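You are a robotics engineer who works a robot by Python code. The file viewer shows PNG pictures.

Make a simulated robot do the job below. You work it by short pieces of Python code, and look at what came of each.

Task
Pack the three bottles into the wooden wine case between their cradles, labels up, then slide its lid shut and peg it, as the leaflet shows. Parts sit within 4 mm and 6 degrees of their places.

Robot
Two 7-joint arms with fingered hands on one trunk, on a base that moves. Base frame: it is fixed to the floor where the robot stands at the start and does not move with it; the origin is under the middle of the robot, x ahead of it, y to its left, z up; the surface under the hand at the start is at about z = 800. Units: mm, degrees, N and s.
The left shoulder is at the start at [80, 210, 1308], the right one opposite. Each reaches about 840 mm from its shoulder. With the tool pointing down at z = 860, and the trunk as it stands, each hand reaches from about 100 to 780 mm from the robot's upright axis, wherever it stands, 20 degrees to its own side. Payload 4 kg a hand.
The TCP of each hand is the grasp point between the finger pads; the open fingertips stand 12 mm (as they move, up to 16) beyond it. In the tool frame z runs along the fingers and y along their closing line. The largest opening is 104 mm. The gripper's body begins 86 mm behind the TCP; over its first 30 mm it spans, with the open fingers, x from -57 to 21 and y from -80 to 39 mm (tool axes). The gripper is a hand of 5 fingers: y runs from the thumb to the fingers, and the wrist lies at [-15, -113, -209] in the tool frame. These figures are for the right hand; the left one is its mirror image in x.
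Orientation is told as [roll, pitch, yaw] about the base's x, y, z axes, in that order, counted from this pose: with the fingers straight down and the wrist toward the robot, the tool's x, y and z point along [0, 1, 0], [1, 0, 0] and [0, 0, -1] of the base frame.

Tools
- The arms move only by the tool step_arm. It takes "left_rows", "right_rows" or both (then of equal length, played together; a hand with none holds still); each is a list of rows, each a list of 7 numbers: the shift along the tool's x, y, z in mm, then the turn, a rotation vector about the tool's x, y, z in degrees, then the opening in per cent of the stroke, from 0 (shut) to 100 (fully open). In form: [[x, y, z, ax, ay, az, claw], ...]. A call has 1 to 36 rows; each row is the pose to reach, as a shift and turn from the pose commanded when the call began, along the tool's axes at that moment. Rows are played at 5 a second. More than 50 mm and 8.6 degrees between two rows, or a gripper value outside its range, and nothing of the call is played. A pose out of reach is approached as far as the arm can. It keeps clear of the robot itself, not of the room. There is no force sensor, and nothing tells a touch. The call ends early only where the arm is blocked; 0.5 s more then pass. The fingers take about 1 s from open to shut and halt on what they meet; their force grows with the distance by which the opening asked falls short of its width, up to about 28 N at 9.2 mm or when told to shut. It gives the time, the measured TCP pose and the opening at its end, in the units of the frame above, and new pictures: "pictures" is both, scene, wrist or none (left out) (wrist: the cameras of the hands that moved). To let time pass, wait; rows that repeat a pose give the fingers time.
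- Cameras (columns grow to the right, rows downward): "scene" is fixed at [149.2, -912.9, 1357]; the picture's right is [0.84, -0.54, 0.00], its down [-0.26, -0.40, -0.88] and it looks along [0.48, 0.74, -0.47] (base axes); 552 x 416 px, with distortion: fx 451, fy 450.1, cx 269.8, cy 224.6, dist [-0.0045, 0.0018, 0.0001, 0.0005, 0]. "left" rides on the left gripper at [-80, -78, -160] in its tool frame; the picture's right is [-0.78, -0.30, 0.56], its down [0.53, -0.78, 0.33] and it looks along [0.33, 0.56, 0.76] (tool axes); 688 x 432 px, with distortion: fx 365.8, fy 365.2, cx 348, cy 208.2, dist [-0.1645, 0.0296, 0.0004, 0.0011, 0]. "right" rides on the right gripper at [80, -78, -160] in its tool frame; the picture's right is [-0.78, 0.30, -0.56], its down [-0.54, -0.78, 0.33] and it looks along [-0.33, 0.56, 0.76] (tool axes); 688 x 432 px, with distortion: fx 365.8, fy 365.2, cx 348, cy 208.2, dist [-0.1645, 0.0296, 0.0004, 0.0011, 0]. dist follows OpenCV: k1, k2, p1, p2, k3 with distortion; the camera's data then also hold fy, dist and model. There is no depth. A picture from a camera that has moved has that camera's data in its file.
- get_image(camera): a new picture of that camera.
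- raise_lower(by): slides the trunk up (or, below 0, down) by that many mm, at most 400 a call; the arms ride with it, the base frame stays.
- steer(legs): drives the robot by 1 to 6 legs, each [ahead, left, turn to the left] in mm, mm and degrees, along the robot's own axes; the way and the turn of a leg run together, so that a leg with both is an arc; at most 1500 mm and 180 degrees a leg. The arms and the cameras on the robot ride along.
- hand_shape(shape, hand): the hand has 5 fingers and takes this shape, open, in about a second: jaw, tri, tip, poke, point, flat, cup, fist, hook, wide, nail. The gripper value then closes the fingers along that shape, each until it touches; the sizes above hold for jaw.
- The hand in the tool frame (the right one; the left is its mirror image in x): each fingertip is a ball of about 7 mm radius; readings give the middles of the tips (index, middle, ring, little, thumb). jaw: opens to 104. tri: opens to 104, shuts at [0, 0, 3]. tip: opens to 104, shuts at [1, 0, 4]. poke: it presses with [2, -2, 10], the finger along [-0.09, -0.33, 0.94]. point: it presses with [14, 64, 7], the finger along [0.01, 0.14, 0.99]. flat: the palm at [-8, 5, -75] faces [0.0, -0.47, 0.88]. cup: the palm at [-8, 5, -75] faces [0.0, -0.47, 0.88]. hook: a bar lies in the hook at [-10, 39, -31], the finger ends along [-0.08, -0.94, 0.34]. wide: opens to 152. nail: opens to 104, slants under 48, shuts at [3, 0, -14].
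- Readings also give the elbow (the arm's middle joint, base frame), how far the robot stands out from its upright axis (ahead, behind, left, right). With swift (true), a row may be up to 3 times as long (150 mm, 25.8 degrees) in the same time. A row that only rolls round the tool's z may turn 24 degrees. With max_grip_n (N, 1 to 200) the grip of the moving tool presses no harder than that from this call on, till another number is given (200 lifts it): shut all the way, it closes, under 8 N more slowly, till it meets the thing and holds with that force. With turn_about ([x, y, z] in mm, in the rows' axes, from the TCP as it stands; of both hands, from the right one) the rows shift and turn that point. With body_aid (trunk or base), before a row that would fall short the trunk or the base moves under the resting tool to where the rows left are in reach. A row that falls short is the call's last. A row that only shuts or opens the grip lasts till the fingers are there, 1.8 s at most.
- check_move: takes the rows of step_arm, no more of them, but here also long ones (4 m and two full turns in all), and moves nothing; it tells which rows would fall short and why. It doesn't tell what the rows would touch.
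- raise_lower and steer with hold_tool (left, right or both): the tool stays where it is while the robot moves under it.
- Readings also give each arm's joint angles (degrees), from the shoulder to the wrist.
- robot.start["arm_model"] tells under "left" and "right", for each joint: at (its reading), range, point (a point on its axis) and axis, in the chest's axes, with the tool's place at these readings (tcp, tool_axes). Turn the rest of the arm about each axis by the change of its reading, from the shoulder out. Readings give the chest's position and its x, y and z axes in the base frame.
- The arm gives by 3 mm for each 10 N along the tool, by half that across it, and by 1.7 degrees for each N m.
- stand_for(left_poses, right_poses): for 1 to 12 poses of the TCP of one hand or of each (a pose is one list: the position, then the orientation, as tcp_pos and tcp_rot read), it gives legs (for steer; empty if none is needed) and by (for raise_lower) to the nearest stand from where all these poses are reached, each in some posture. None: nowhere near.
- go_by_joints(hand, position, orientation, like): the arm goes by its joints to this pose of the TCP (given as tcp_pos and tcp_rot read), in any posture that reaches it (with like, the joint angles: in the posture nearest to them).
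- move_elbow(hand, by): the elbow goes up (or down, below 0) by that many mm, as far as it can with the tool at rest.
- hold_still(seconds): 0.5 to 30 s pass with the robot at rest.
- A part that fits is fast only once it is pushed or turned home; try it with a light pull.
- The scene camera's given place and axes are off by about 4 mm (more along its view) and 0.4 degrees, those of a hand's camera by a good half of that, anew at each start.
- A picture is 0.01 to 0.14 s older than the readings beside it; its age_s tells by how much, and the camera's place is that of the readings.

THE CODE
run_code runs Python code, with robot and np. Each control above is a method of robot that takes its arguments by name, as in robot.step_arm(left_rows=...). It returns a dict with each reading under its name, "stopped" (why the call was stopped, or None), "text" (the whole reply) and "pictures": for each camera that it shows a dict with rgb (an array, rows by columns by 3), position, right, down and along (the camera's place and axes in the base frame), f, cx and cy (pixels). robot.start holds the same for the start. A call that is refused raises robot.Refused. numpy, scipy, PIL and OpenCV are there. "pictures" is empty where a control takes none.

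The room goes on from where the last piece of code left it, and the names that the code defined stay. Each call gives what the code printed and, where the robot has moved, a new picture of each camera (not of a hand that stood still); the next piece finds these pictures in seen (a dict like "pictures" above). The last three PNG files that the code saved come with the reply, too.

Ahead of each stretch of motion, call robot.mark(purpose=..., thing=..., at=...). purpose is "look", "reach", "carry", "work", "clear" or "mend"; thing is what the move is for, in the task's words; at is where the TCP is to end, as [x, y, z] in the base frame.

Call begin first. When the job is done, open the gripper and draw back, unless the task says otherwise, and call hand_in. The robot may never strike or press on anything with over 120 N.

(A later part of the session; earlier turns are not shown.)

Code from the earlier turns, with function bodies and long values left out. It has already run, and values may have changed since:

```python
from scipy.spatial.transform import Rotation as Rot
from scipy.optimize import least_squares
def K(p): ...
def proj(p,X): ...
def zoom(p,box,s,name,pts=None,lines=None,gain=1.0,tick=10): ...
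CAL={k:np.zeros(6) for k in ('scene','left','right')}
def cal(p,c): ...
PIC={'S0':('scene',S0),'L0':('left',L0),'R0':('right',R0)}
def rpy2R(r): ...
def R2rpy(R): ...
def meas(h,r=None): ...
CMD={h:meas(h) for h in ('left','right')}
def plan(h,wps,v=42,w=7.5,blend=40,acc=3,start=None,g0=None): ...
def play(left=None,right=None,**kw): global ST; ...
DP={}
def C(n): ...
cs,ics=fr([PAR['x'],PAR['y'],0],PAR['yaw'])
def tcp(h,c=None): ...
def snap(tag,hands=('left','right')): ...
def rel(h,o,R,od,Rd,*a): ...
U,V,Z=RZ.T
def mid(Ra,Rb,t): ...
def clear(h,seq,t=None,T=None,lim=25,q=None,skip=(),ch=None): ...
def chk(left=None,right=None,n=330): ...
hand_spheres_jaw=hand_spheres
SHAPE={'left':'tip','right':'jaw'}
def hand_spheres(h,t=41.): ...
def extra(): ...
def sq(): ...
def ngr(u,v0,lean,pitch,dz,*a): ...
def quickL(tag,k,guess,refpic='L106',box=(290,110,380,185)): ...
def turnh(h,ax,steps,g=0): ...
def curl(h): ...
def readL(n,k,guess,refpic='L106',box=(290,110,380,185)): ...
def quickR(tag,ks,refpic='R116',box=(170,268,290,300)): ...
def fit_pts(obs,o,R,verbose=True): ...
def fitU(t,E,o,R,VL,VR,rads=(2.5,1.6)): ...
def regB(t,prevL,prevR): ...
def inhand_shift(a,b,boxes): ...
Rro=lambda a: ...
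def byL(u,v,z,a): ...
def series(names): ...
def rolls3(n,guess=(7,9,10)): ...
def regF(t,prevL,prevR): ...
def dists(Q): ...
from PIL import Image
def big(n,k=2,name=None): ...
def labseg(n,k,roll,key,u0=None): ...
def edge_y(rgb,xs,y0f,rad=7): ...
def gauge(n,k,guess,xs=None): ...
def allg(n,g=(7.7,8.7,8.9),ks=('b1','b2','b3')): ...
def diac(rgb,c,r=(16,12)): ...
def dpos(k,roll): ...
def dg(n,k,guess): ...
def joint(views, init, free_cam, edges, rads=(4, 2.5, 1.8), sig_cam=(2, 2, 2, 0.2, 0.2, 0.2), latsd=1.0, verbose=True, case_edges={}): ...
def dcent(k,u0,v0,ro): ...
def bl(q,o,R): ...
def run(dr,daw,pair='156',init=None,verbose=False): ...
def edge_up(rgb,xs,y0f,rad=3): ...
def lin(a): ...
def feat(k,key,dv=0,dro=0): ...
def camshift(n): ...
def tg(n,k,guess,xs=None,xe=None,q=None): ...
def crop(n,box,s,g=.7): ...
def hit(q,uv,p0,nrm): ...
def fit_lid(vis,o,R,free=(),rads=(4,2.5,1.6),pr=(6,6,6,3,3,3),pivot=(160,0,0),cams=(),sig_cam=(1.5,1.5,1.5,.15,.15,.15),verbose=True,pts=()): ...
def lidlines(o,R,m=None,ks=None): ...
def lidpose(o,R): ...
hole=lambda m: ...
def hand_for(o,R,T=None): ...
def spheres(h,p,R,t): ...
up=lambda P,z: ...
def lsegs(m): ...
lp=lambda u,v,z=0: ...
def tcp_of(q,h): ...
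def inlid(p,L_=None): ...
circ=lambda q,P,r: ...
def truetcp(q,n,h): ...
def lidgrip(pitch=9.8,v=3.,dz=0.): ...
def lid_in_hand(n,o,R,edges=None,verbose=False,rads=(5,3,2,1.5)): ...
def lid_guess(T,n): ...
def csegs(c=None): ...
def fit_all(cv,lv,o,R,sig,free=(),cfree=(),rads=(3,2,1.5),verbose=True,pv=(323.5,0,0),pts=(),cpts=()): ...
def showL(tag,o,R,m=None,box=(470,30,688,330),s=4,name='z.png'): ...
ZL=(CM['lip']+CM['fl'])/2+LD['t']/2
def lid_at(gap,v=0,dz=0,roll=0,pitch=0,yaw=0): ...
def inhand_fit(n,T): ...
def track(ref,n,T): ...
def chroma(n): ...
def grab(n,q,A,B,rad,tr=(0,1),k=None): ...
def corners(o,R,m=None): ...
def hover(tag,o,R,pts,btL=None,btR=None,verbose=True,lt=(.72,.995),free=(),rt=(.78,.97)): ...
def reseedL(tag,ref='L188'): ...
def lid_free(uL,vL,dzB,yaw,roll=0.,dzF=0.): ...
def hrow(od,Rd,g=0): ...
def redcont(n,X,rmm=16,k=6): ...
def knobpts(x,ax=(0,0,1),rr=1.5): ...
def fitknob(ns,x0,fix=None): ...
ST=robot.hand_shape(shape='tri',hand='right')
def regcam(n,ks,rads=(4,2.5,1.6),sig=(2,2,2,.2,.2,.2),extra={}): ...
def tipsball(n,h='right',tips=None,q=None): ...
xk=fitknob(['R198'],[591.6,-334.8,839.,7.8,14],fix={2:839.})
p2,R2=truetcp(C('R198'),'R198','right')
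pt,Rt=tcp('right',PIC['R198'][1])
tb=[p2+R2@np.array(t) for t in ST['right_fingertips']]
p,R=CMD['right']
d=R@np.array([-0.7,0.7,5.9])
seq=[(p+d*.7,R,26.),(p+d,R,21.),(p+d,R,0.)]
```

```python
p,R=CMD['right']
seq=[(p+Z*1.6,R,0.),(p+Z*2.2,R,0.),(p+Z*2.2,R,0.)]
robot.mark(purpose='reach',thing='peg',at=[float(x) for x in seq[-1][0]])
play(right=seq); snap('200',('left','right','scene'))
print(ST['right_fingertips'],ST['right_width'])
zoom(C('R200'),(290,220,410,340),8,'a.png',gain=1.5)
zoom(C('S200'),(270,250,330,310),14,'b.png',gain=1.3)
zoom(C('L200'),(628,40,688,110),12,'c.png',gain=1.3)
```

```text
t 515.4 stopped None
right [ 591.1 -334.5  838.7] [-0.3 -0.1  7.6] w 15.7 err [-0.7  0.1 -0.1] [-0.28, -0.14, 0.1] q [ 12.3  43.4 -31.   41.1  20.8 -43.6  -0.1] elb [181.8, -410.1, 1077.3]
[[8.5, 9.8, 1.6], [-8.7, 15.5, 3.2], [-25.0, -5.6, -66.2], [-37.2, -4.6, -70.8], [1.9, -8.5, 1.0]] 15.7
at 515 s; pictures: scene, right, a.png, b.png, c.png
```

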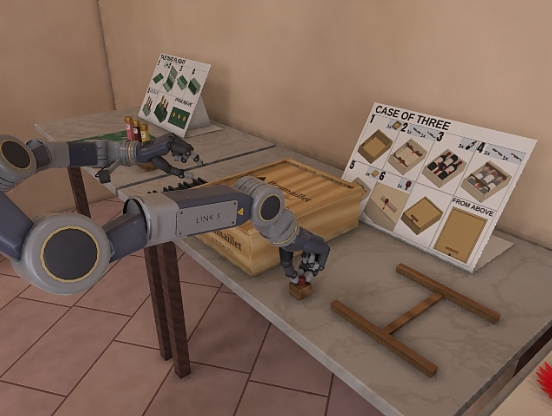

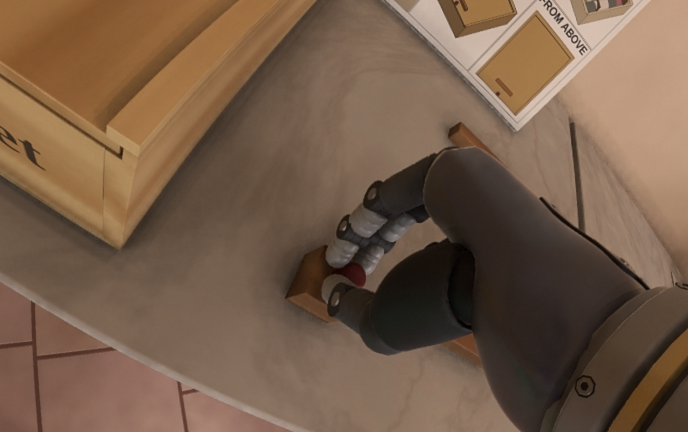

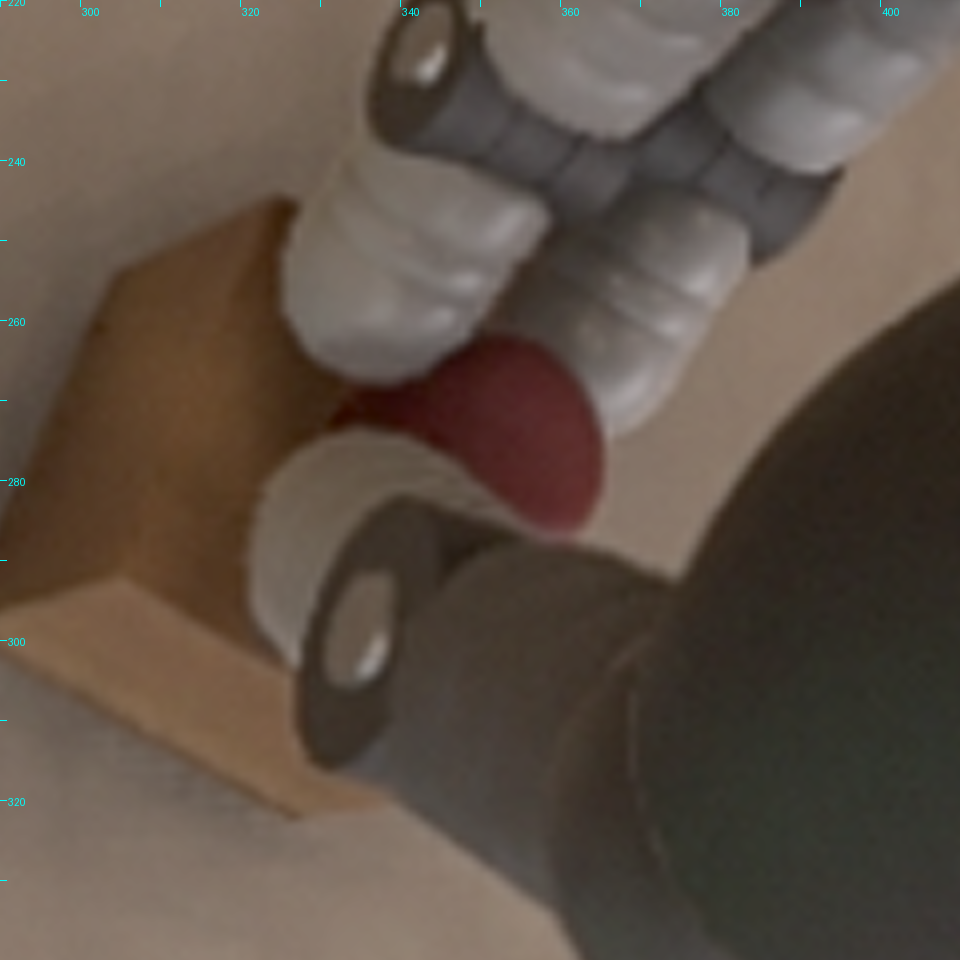

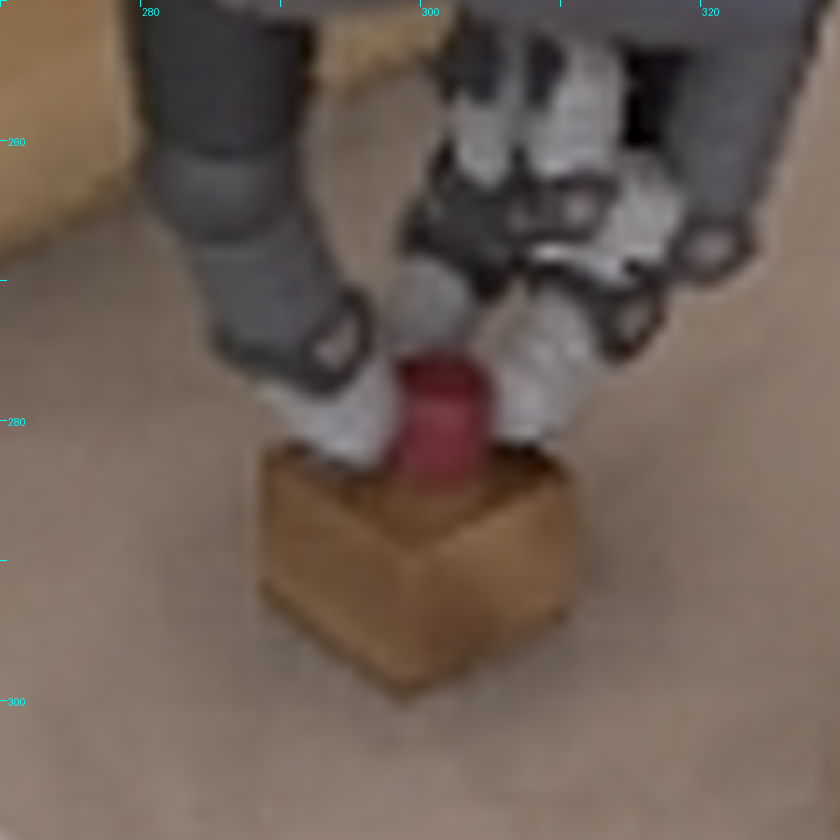

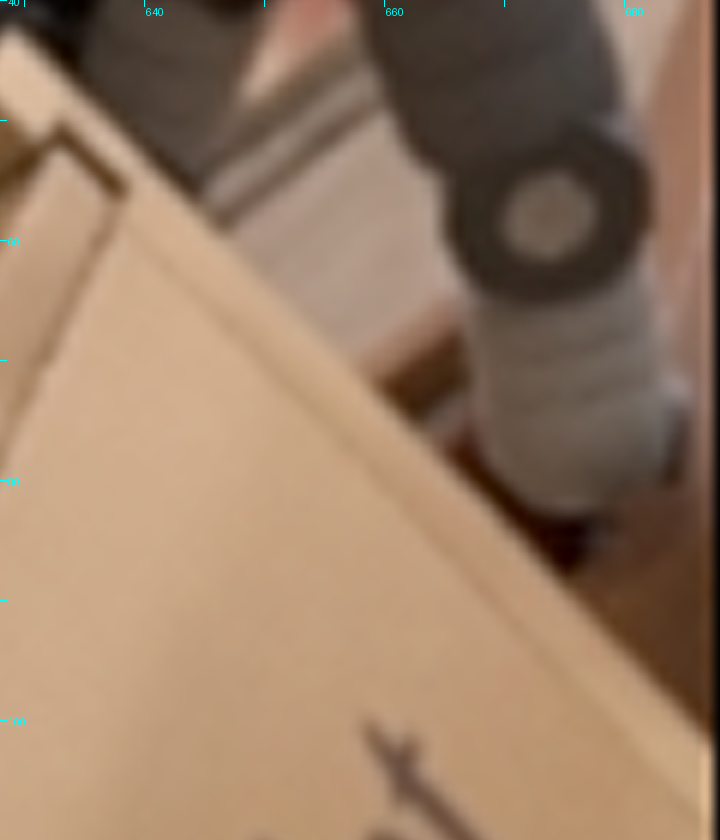

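```python
def camtool(n,h='right'):
    q=cal(PIC[n][1],CAL[h]); pt,Rt=truetcp(q,n,h); return q,pt,Rt
for n in ('R199','R200'):
    DP[n]=DP['R197']*.5+DP['R198']*.5; regcam(n,['oR','iR','vFR','bF','bR','lfR','viR'],rads=(3,2,1.5),sig=(1.5,1.5,1.5,.05,.05,.05))
    print(truetcp(C(n),n,'right')[0],tcp('right',PIC[n][1])[0])
ims=[]
for t in ('198','199','200'):
    zoom(C('S'+t),(284,262,318,296),14,'t.png',gain=1.3); ims.append(np.array(Image.open('t.png')))
Image.fromarray(np.hstack(ims)).save('a.png')
ims=[]
for t in ('198','199','200'):
    zoom(C('L'+t),(654,60,688,94),14,'t.png',gain=1.6); ims.append(np.array(Image.open('t.png')))
Image.fromarray(np.hstack(ims)).save('b.png')
zoom(C('R200'),(315,240,385,310),14,'c.png',gain=1.8)
```

```text
R199 [-4.3 -4.8  5.4  0.9 -0.2  1. ] [('oR', 11, -0.6), ('iR', 9, 0.0), ('vFR', 14, 0.4), ('bF', 13, -0.1), ('bR', 44, 0.2), ('lfR', 6, 0.2), ('viR', 2, 0.2)]
[ 591.7 -333.4  831.3] [ 588.7 -335.4  835.9]
R200 [ 3.  -3.8 -5.7  1.  -0.   0.5] [('oR', 13, -0.3), ('vFR', 2, -0.0), ('bF', 15, 0.1), ('bR', 32, 0.4), ('lfR', 5, -0.0), ('viR', 1, 0.3)]
[ 588.5 -334.2  845.3] [ 590.6 -333.7  838.4]
at 515 s; pictures: t.png, b.png, c.png
```

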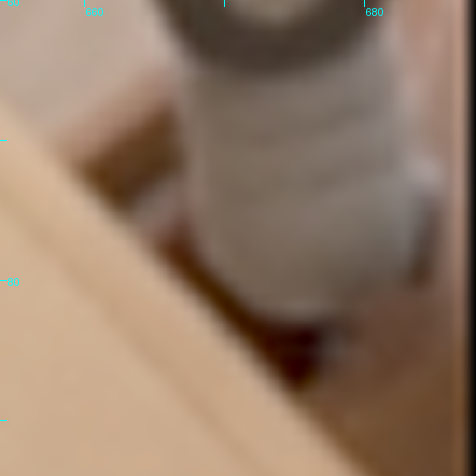

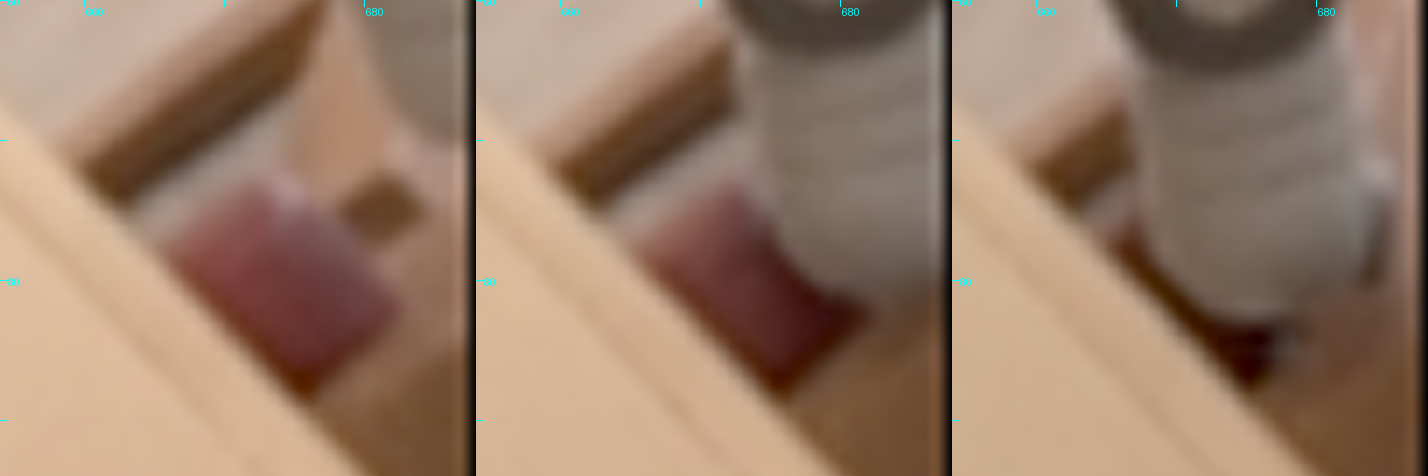

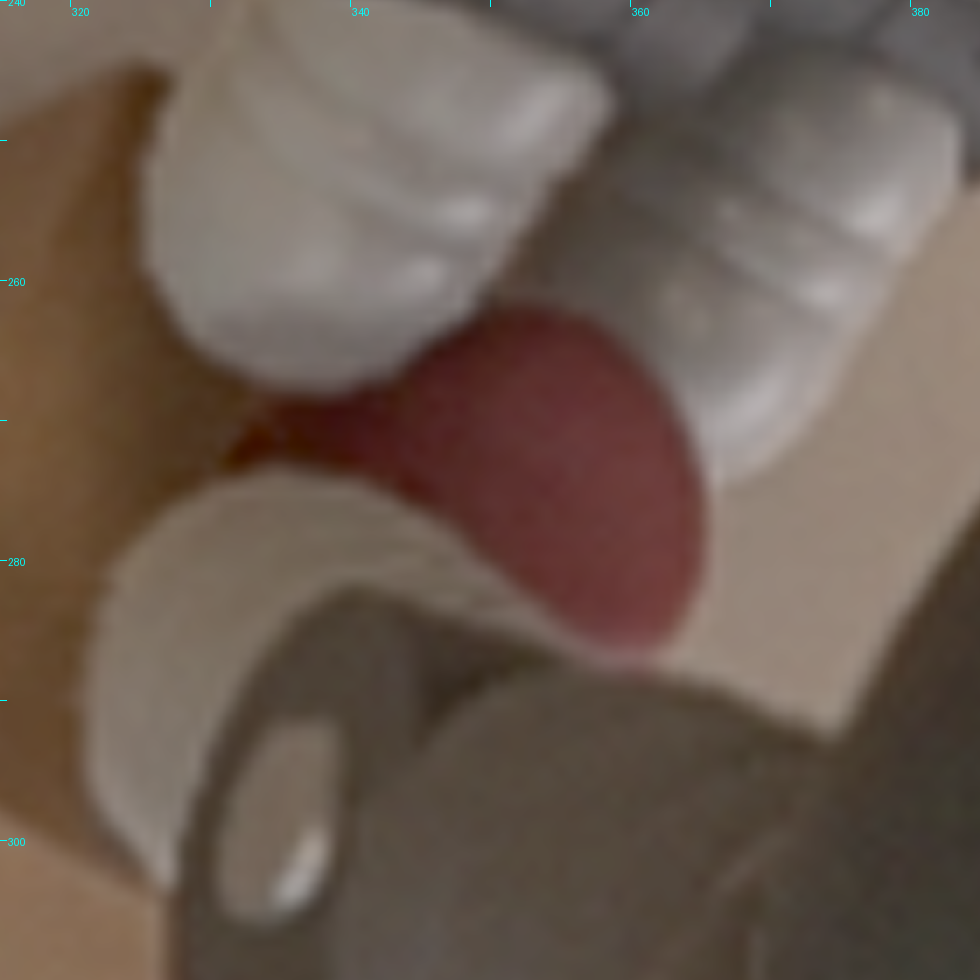

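```python
for n in ('R198','R199','R200'): DP[n]=np.zeros(6)
Image.open('a.png').save('d.png')
q,pt,Rt=camtool('R200')
# knob top centre from the right camera and the scene camera
for t,ur,us in (('198',(343.3,277.5),(299.9,277.7)),('199',(350.3,276.3),(299.9,277.7)),('200',(352.3,274.8),(301.7,276.7))):
    q,pt,Rt=camtool('R'+t)
    print(t,[ (Rt.T@(hit(q,ur,pt+Rt[:,2]*z,Rt[:,2])-pt)).round(1).tolist() for z in (-4,-2,0,2,4)])
```

```text
198 [[4.5, -2.8, -4.0], [3.4, -1.9, -2.0], [2.4, -0.9, 0.0], [1.4, 0.1, 2.0], [0.4, 1.0, 4.0]]
199 [[0.8, -0.1, -4.0], [-0.3, 0.8, -2.0], [-1.4, 1.8, 0.0], [-2.4, 2.8, 2.0], [-3.5, 3.8, 4.0]]
200 [[-0.1, 1.2, -4.0], [-1.2, 2.2, -2.0], [-2.2, 3.2, 0.0], [-3.3, 4.3, 2.0], [-4.4, 5.3, 4.0]]
at 515 s; pictures: d.png
```

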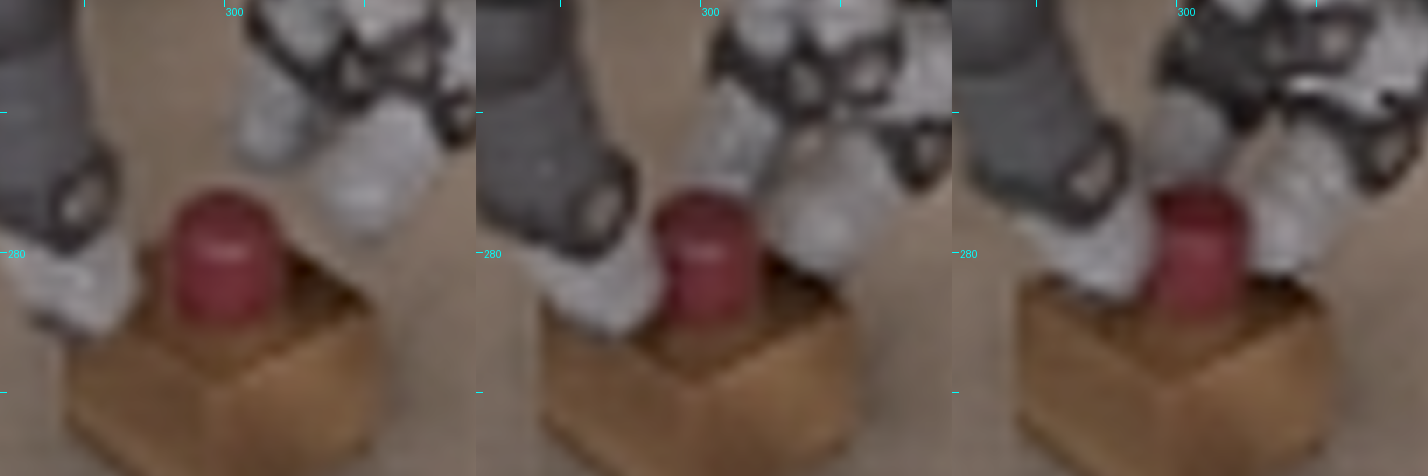

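```python
p,R=CMD['right']; d=R@np.array([-1.4,-0.3,1.9]); R2=rpy2R([0.3,-2.5,7.5])
seq=[(p+d*.2,mid(R,R2,.3),18.),(p+d*.8,mid(R,R2,.8),18.),(p+d,R2,18.),(p+d,R2,0.),(p+d,R2,0.)]
robot.mark(purpose='mend',thing='peg',at=[float(x) for x in seq[-1][0]])
play(right=seq,max_grip_n=14); snap('201',('left','right','scene'))
print(ST['right_fingertips'],ST['right_width'])
zoom(C('R201'),(300,225,400,325),9,'a.png',gain=1.6)
ims=[]
for t in ('198','200','201'):
    zoom(C('S'+t),(284,262,318,296),14,'t.png',gain=1.3); ims.append(np.array(Image.open('t.png')))
Image.fromarray(np.hstack(ims)).save('b.png')
zoom(C('L201'),(640,50,688,100),12,'t.png',gain=1.5)
```

```text
t 517.0 stopped None
right [ 590.5 -334.5  838.5] [ 0.2 -2.6  7.8] w 13.9 err [-1.2  1.6  1.6] [-0.09, -0.11, 0.3] q [ 13.4  41.4 -30.8  43.1  20.8 -41.   -0.8] elb [169.2, -411.5, 1071.7]
[[8.5, 9.1, 2.5], [-8.0, 13.2, 2.7], [-25.3, -6.6, -58.5], [-35.7, -8.4, -65.2], [3.0, -7.9, 1.4]] 13.9
at 517 s; pictures: scene, a.png, b.png, t.png
```

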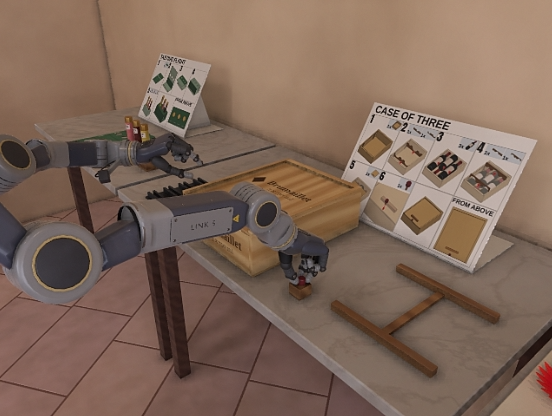

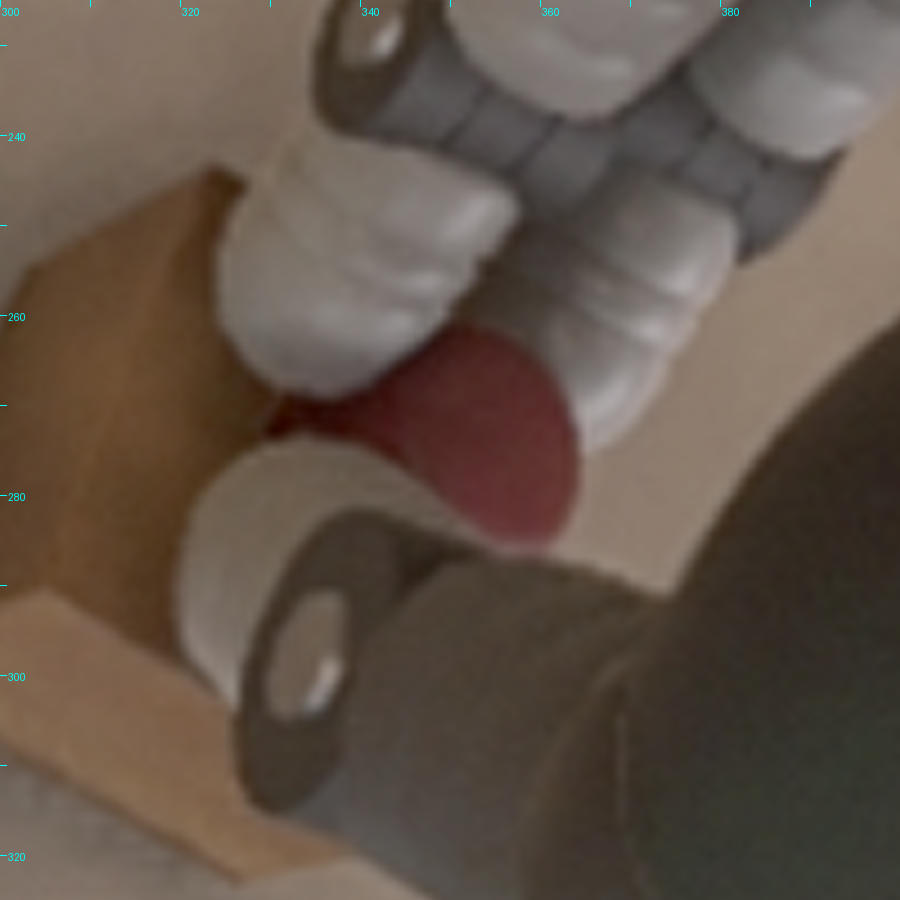

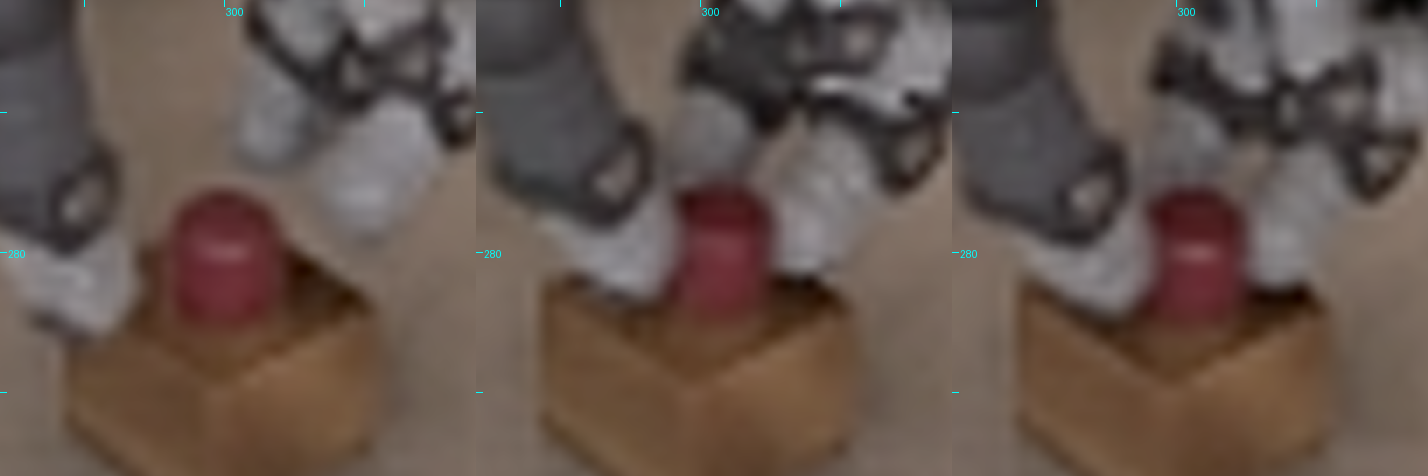

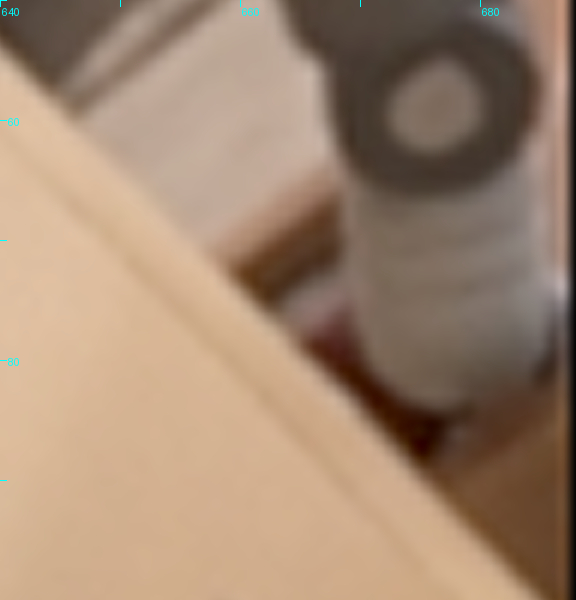

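```python
q,pt,Rt=camtool('R201'); tp=[ST['right_fingertips'][i] for i in (0,1,4)]
ln=tipsball('R201',tips=tp,q=q)
c=pt+Rt@np.array([-1.6,2.8,-0.5])
def knoblines(top,a,r=7.7,h=14.2):
    a=np.array(a,float); a/=np.linalg.norm(a); e1=np.cross(a,[0,1,0]); e1/=np.linalg.norm(e1); e2=np.cross(a,e1); t=np.linspace(0,2*np.pi,40); ring=np.outer(np.cos(t),e1)+np.outer(np.sin(t),e2)
    return [top+ring*r,top-a*h+ring*r]
zoom(q,(305,230,395,320),10,'a.png',gain=1.6,lines=ln+knoblines(c,Z))
p,R=meas('right'); tb=[p+R@np.array(t) for t in tp]; print(np.round(tb,1))
qs=C('S201'); th=np.linspace(0,6.3,30)
zoom(qs,(284,262,318,296),26,'b.png',gain=1.3,lines=[t+7*(np.outer(np.cos(th),qs['right'])+np.outer(np.sin(th),qs['down'])) for t in tb]+knoblines(p+R@np.array([-1.8,3,-.6]),Z))
```

```text
[[ 598.5 -324.8  836.4]
 [ 604.8 -340.6  836.4]
 [ 582.3 -332.6  836.8]]
at 517 s; pictures: a.png, b.png
```

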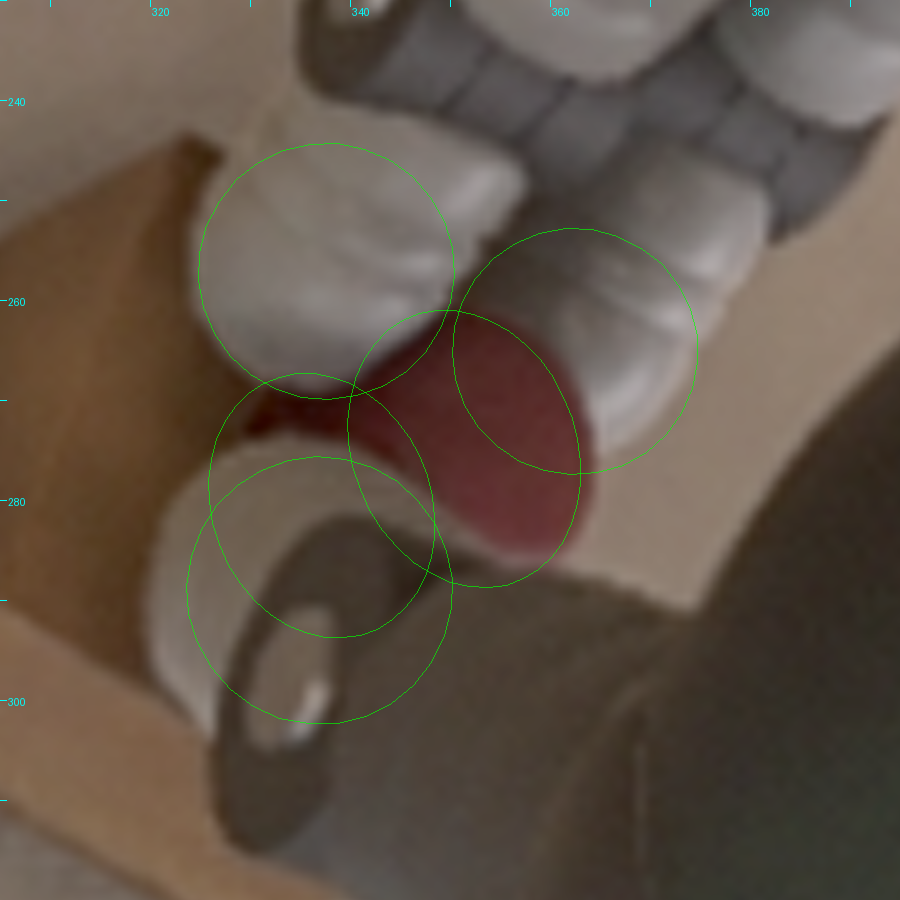

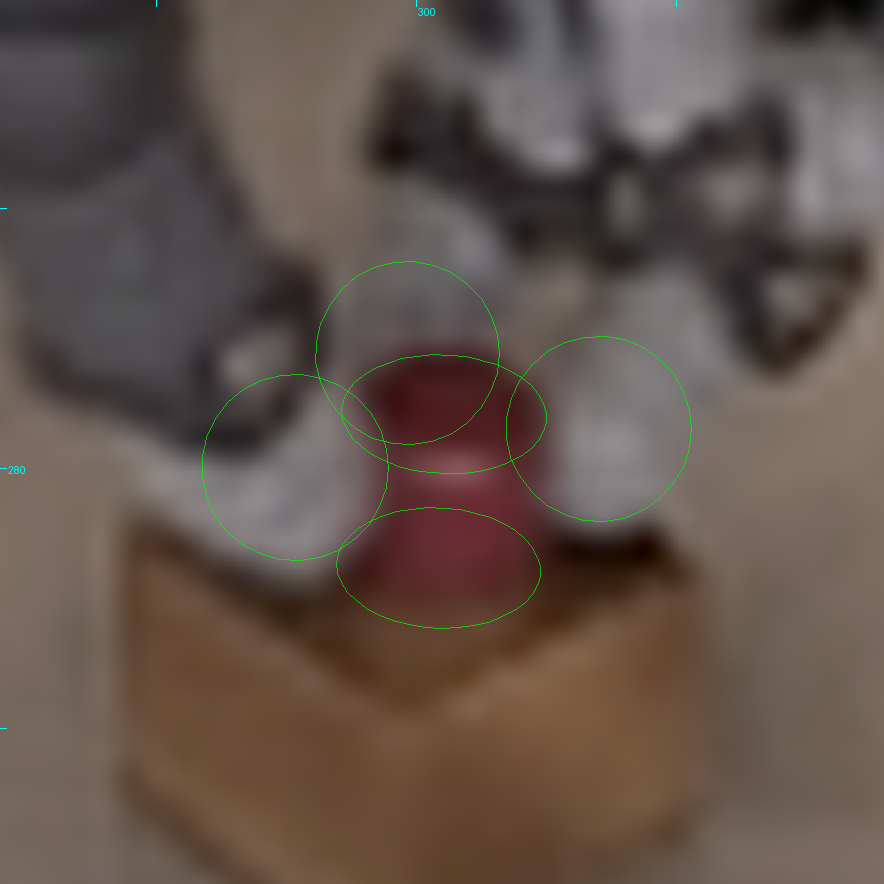

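```python
p,R=CMD['right']
seq=[(p+Z*d,R,0.) for d in (4,11,19,28,38)]
robot.mark(purpose='carry',thing='peg',at=[float(x) for x in seq[-1][0]])
play(right=seq); snap('202',('left','right','scene'))
print(ST['right_fingertips'],ST['right_width'])
zoom(C('R202'),(290,225,390,325),9,'a.png',gain=1.6)
zoom(C('S202'),(278,240,328,302),14,'b.png',gain=1.3)
zoom(C('L202'),(618,20,688,100),12,'c.png',gain=1.5)
```

```text
t 518.6 stopped None
right [ 592.1 -336.6  873.7] [ 0.3 -2.7  7.6] w 9.0 err [ 0.4 -0.5 -1.2] [0.03, -0.2, 0.1] q [ 14.9  41.5 -30.5  50.4  19.6 -48.1   0.3] elb [169.1, -414.4, 1072.7]
[[8.0, 9.2, 2.7], [-9.6, 14.3, 5.9], [-24.9, -3.7, -65.6], [-36.9, -5.7, -70.7], [2.7, -7.5, 1.6]] 9.0
at 519 s; pictures: scene, right, a.png, b.png, c.png
```

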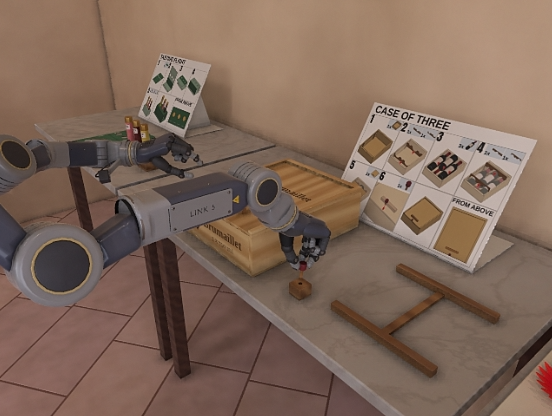

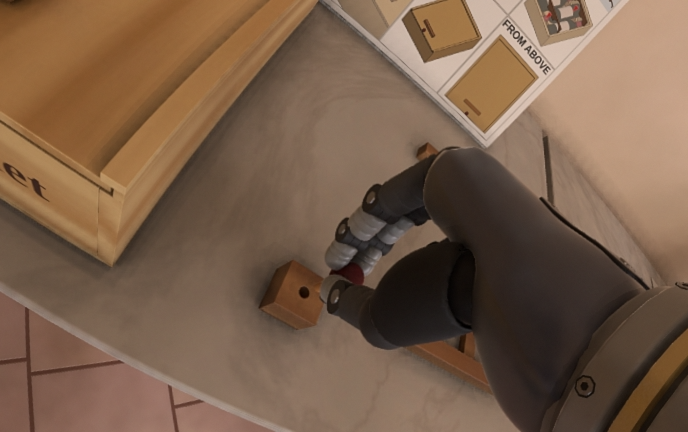

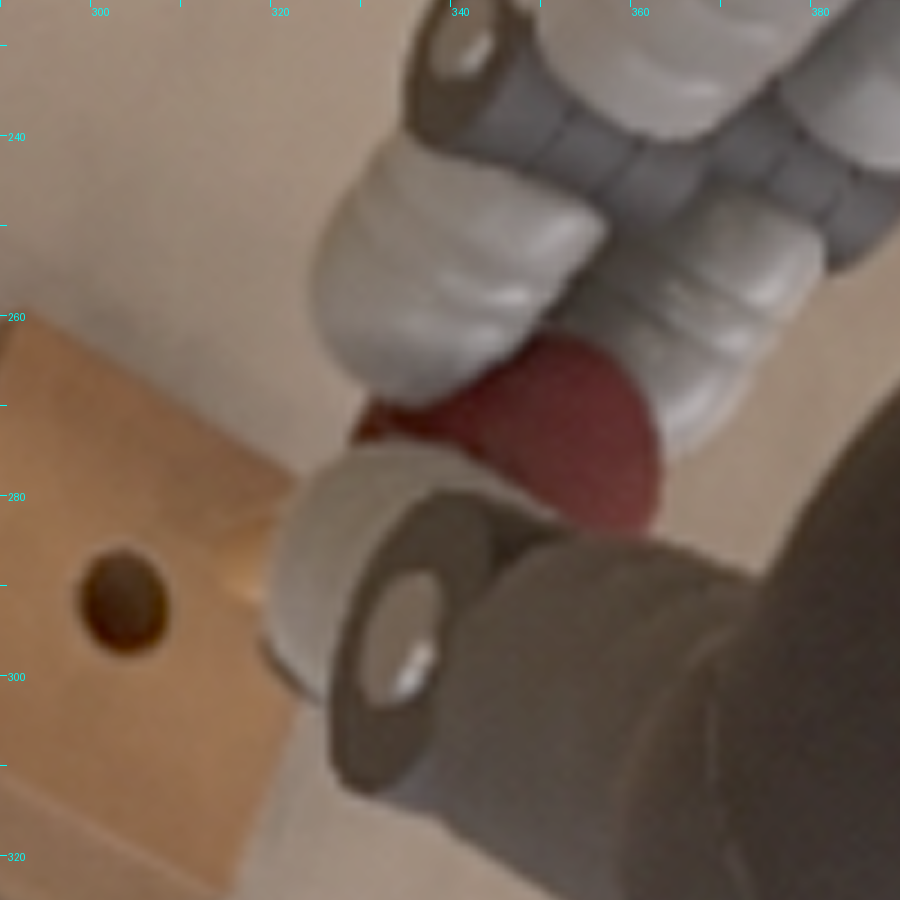

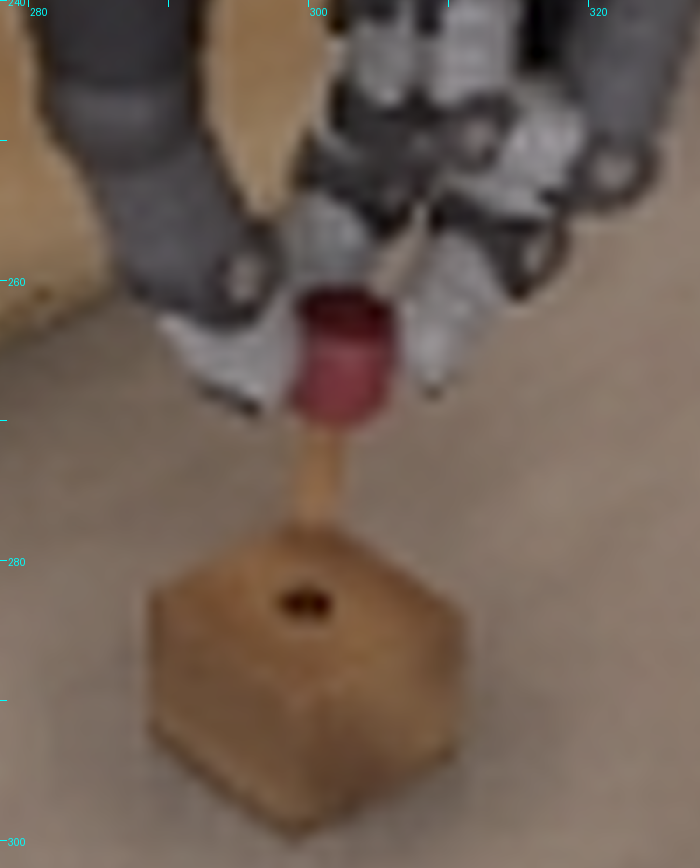

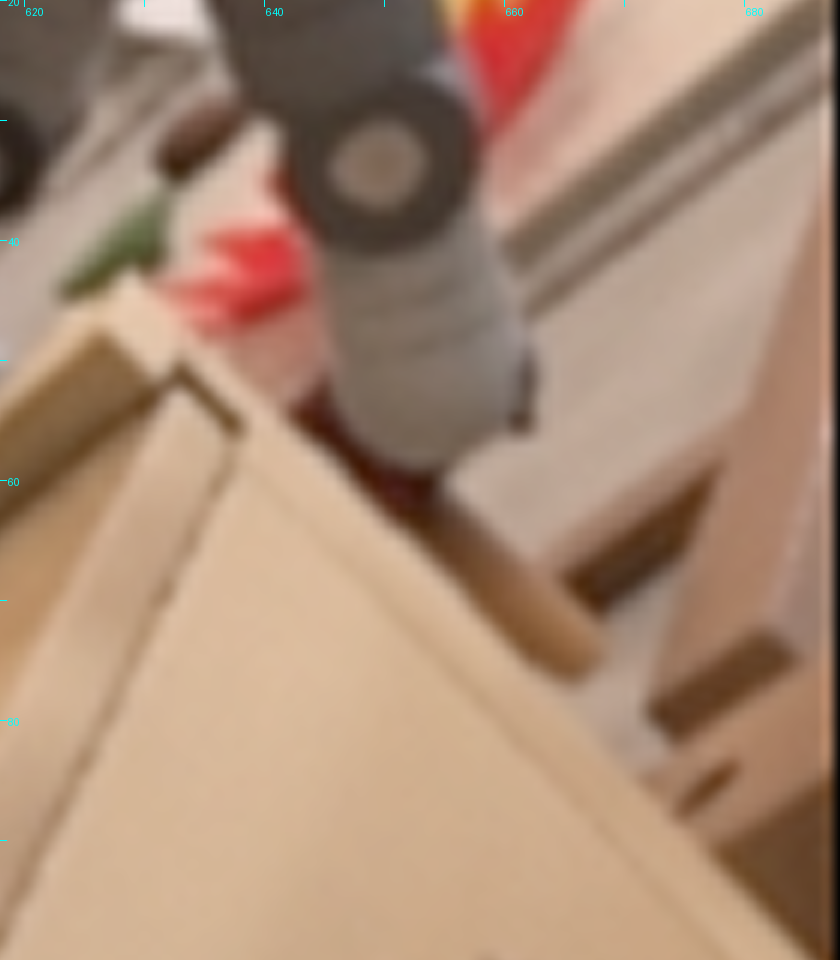

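```python
reseedL('202')
H0=np.array([591.3,-334.7,825.]); HP={'S202':(299.9,283.1),'L202':(676.8,85.8),'R202':(303.8,292.0)}
SH={n:np.array(uv)-proj(C(n),H0[None])[0] for n,uv in HP.items()}; print(SH)
def pegpts(x,L=None):
    top=np.array(x[:3]); a=np.array([np.tan(np.radians(x[3])),np.tan(np.radians(x[4])),1]); a/=np.linalg.norm(a); return top,a
obs=[('S202',0,(302.8,262.6),.4),('S202',14.2,(301.9,268.6),.6),('S202',None,(300.7,276.8),.5),('L202',None,(666.3,74.8),.5),('R202',0,(351.5,275.3),.7),('R202',None,(317,288.3),1.)]
def res(x):
    top,a=pegpts(x); r=[]
    for n,s,uv,sg in obs: r+=list((proj(C(n),(top-a*(x[5] if s is None else s))[None])[0]+SH[n]-uv)/sg)
    P=proj(C('L202'),np.array([top-a*14,top-a*x[5]]))+SH['L202']; d=P[1]-P[0]; d/=np.linalg.norm(d); r.append(np.cross(np.r_[d,0],np.r_[np.array([655.5,64.6])-P[0],0])[2]/.4)
    return r
s=least_squares(res,[594,-338,874,0,0,34]); print(s.x.round(1),np.round(s.fun,1))
top,a=pegpts(s.x)
def peglines(top,a,L=34.,r=3.):
    e1=np.cross(a,[0,1,0]); e1/=np.linalg.norm(e1); e2=np.cross(a,e1); t=np.linspace(0,2*np.pi,40); ring=np.outer(np.cos(t),e1)+np.outer(np.sin(t),e2)
    return knoblines(top,a)+[top-a*L+ring*r,top-a*14.2+ring*r,np.linspace(top,top-a*L,5)]
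def shifted(n,d):
    q=dict(C(n)); q['cx']=q['cx']+d[0]; q['cy']=q['cy']+d[1]; return q
ln=peglines(top,a,s.x[5])
zoom(shifted('R202',SH['R202']),(295,250,375,310),11,'a.png',gain=1.6,lines=ln)
zoom(shifted('S202',SH['S202']),(288,254,316,290),22,'b.png',gain=1.3,lines=ln)
zoom(shifted('L202',SH['L202']),(632,42,688,92),16,'c.png',gain=1.5,lines=ln)
```

```text
{'S202': array([ 0.4, -0.8]), 'L202': array([-0.4, -2.5]), 'R202': array([1.5, 1. ])}
[ 593.5 -337.7  873.4    3.2   -3.6   32.5] [-0.8  0.9 -0.5  0.6 -0.3 -0.4  0.6  0.4  0.5 -1.   0.7 -1.   0.9]
at 519 s; pictures: a.png, b.png, c.png
```

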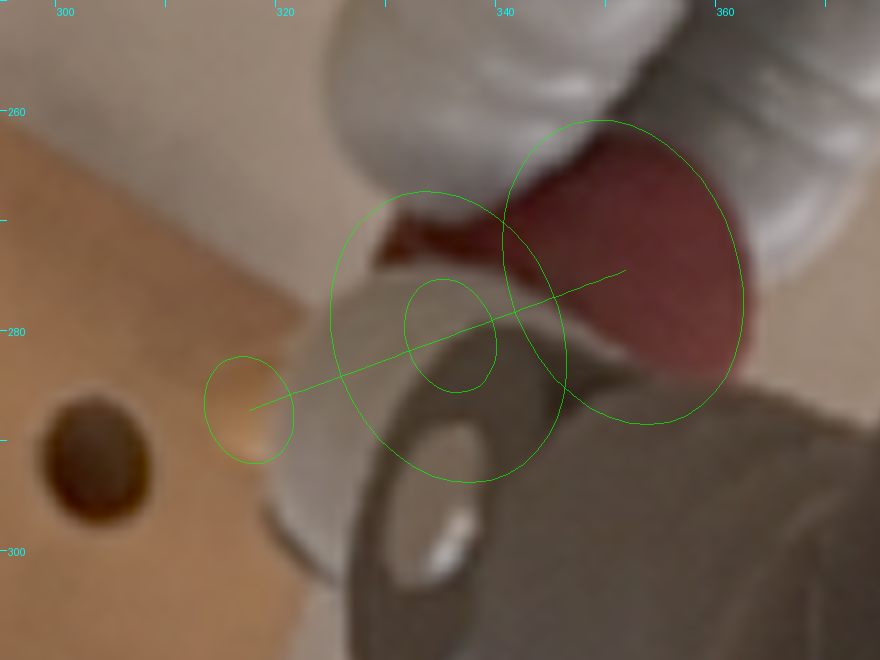

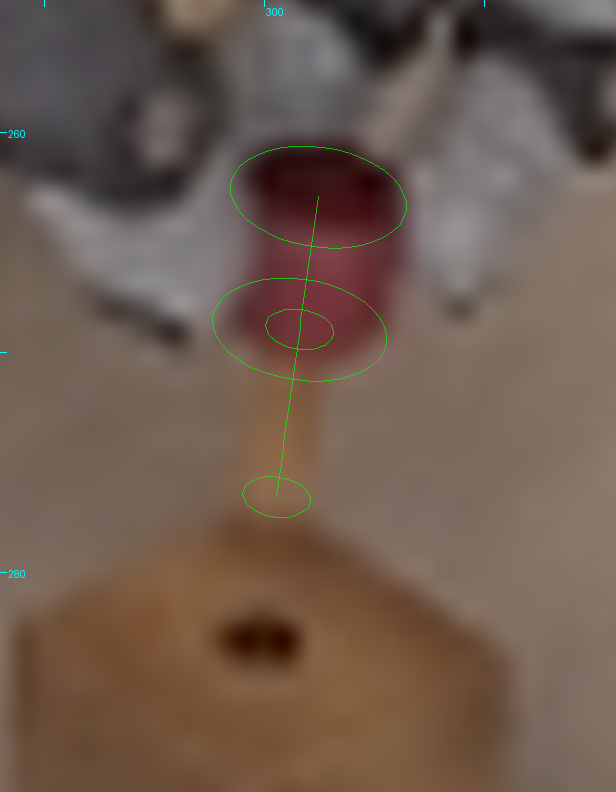

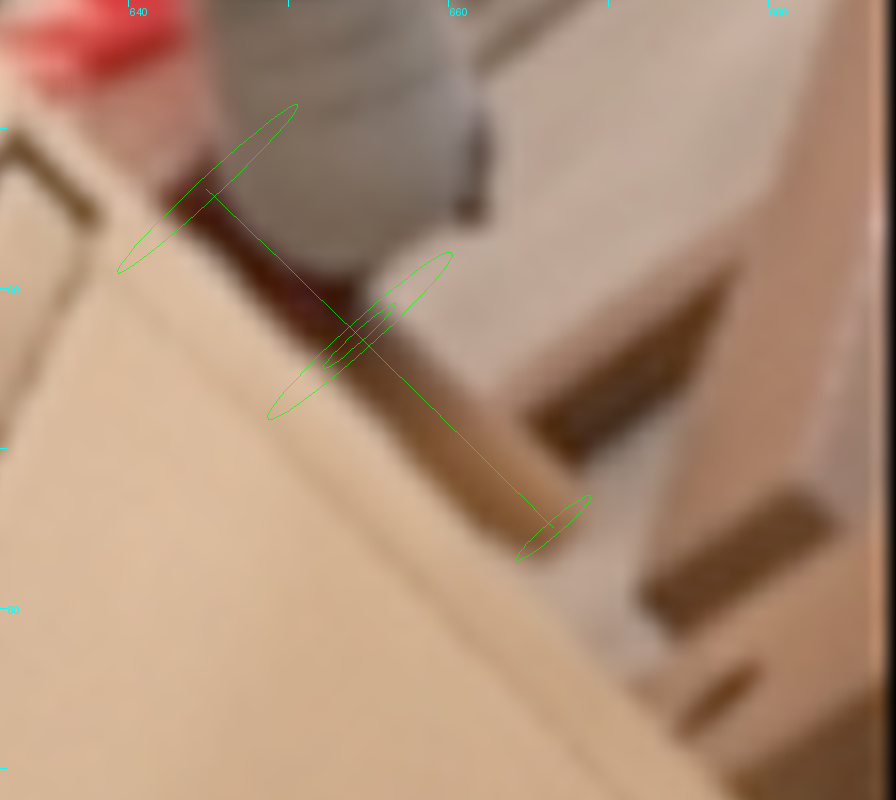

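```python
tip=top-a*s.x[5]
ax=np.cross(a,Z); Mv=Rot.from_rotvec(ax/np.linalg.norm(ax)*np.arcsin(np.linalg.norm(ax))).as_matrix()
HOLE=cs(8.1,0,ZL)
pe,Re=rel('right',tip,np.eye(3),HOLE+Z*7,Mv); print(ics(pe),R2rpy(Re))
p,R=CMD['right']
seq=plan('right',[(cs(30,-200,958),mid(R,Re,.4),0,36),(cs(16,-140,972),mid(R,Re,.7),0,38),(pe+Z*20-V*15,Re,0,36),(pe,Re,0,14)],blend=36,acc=2)
for x in seq: print(ics(x[0]).round(0),np.round(R2rpy(x[1]),1))
chk(right=seq+[(pe-Z*30,Re,0.)])
SHAPE['right']='jaw'; clear('right',seq,t=14,q=np.array(ST['right_joint angles'],float)); SHAPE['right']='tri'
# distance to the left hand
pl,Rl=meas('left'); A=hand_spheres('left',23); PL=A[:,:3]@Rl.T+pl
B=hand_spheres_jaw('right',14); print(min((np.linalg.norm((B[:,:3]@x[1].T+x[0])[:,None]-PL[None],axis=2)-B[:,3][:,None]-A[:,3][None]).min() for x in seq+[(pe-Z*30,Re,0.)]))
```

```text
[  6.5   1.9 945.7] [-3.7 -5.2  7.8]
[  37. -236.  883.] [ 0.1 -2.6  7.5]
[  35. -224.  908.] [-0.3 -2.9  7.5]
[  32. -209.  938.] [-0.9 -3.3  7.6]
[  27. -186.  959.] [-1.6 -3.7  7.6]
[  20. -154.  968.] [-2.2 -4.2  7.6]
[  15. -121.  971.] [-2.7 -4.5  7.7]
[ 12. -87. 969.] [-3.  -4.7  7.7]
[  9. -53. 968.] [-3.4 -4.9  7.7]
[  7. -23. 965.] [-3.6 -5.1  7.8]
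[  6.  -7. 957.] [-3.7 -5.2  7.8]
[  6.  -0. 949.] [-3.7 -5.2  7.8]
[  6.   2. 946.] [-3.7 -5.2  7.8]
13 rows: every row is in reach right 
12 rows; closest: {}
92.72586968002267
at 519 s; pictures: scene
```

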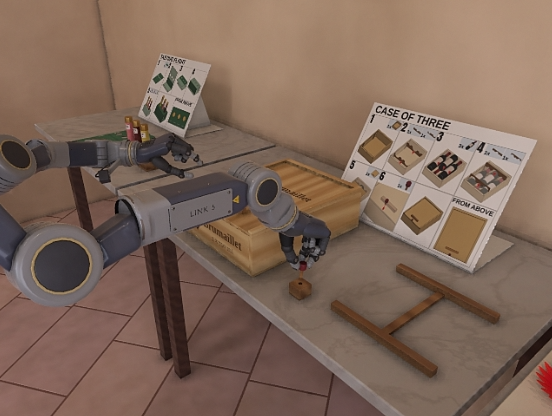

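```python
robot.mark(purpose='carry',thing='peg',at=[float(x) for x in pe])
play(right=seq); snap('203',('left','right','scene'))
print(ST['right_fingertips'],ST['right_width']); print(reseedL('203'))
zoom(C('R203'),(280,250,380,330),10,'a.png',gain=1.6)
uv=proj(C('S203'),HOLE[None])[0]; print(uv); zoom(C('S203'),(int(uv[0])-20,int(uv[1])-34,int(uv[0])+20,int(uv[1])+10),18,'b.png',gain=1.3)
zoom(C('L203'),(525,80,605,155),12,'c.png',gain=1.4)
```

```text
t 522.0 stopped None
right [ 527.3 -101.5  943.2] [-3.9 -5.3  7.7] w 8.4 err [-2.1 -0.8 -2.5] [-0.14, -0.14, -0.09] q [-11.2  44.3 -38.5  62.   -3.1 -66.9  39.8] elb [191.1, -336.0, 1083.2]
[[8.0, 9.2, 2.7], [-9.6, 14.3, 5.9], [-24.9, -3.7, -65.6], [-36.9, -5.7, -70.7], [2.7, -7.5, 1.6]] 8.4
([-2.380000114440918, 1.7799999713897705], [-0.019999999552965164, -0.09000000357627869])
[216.1 210.8]
at 522 s; pictures: scene, right, a.png, b.png, c.png
```

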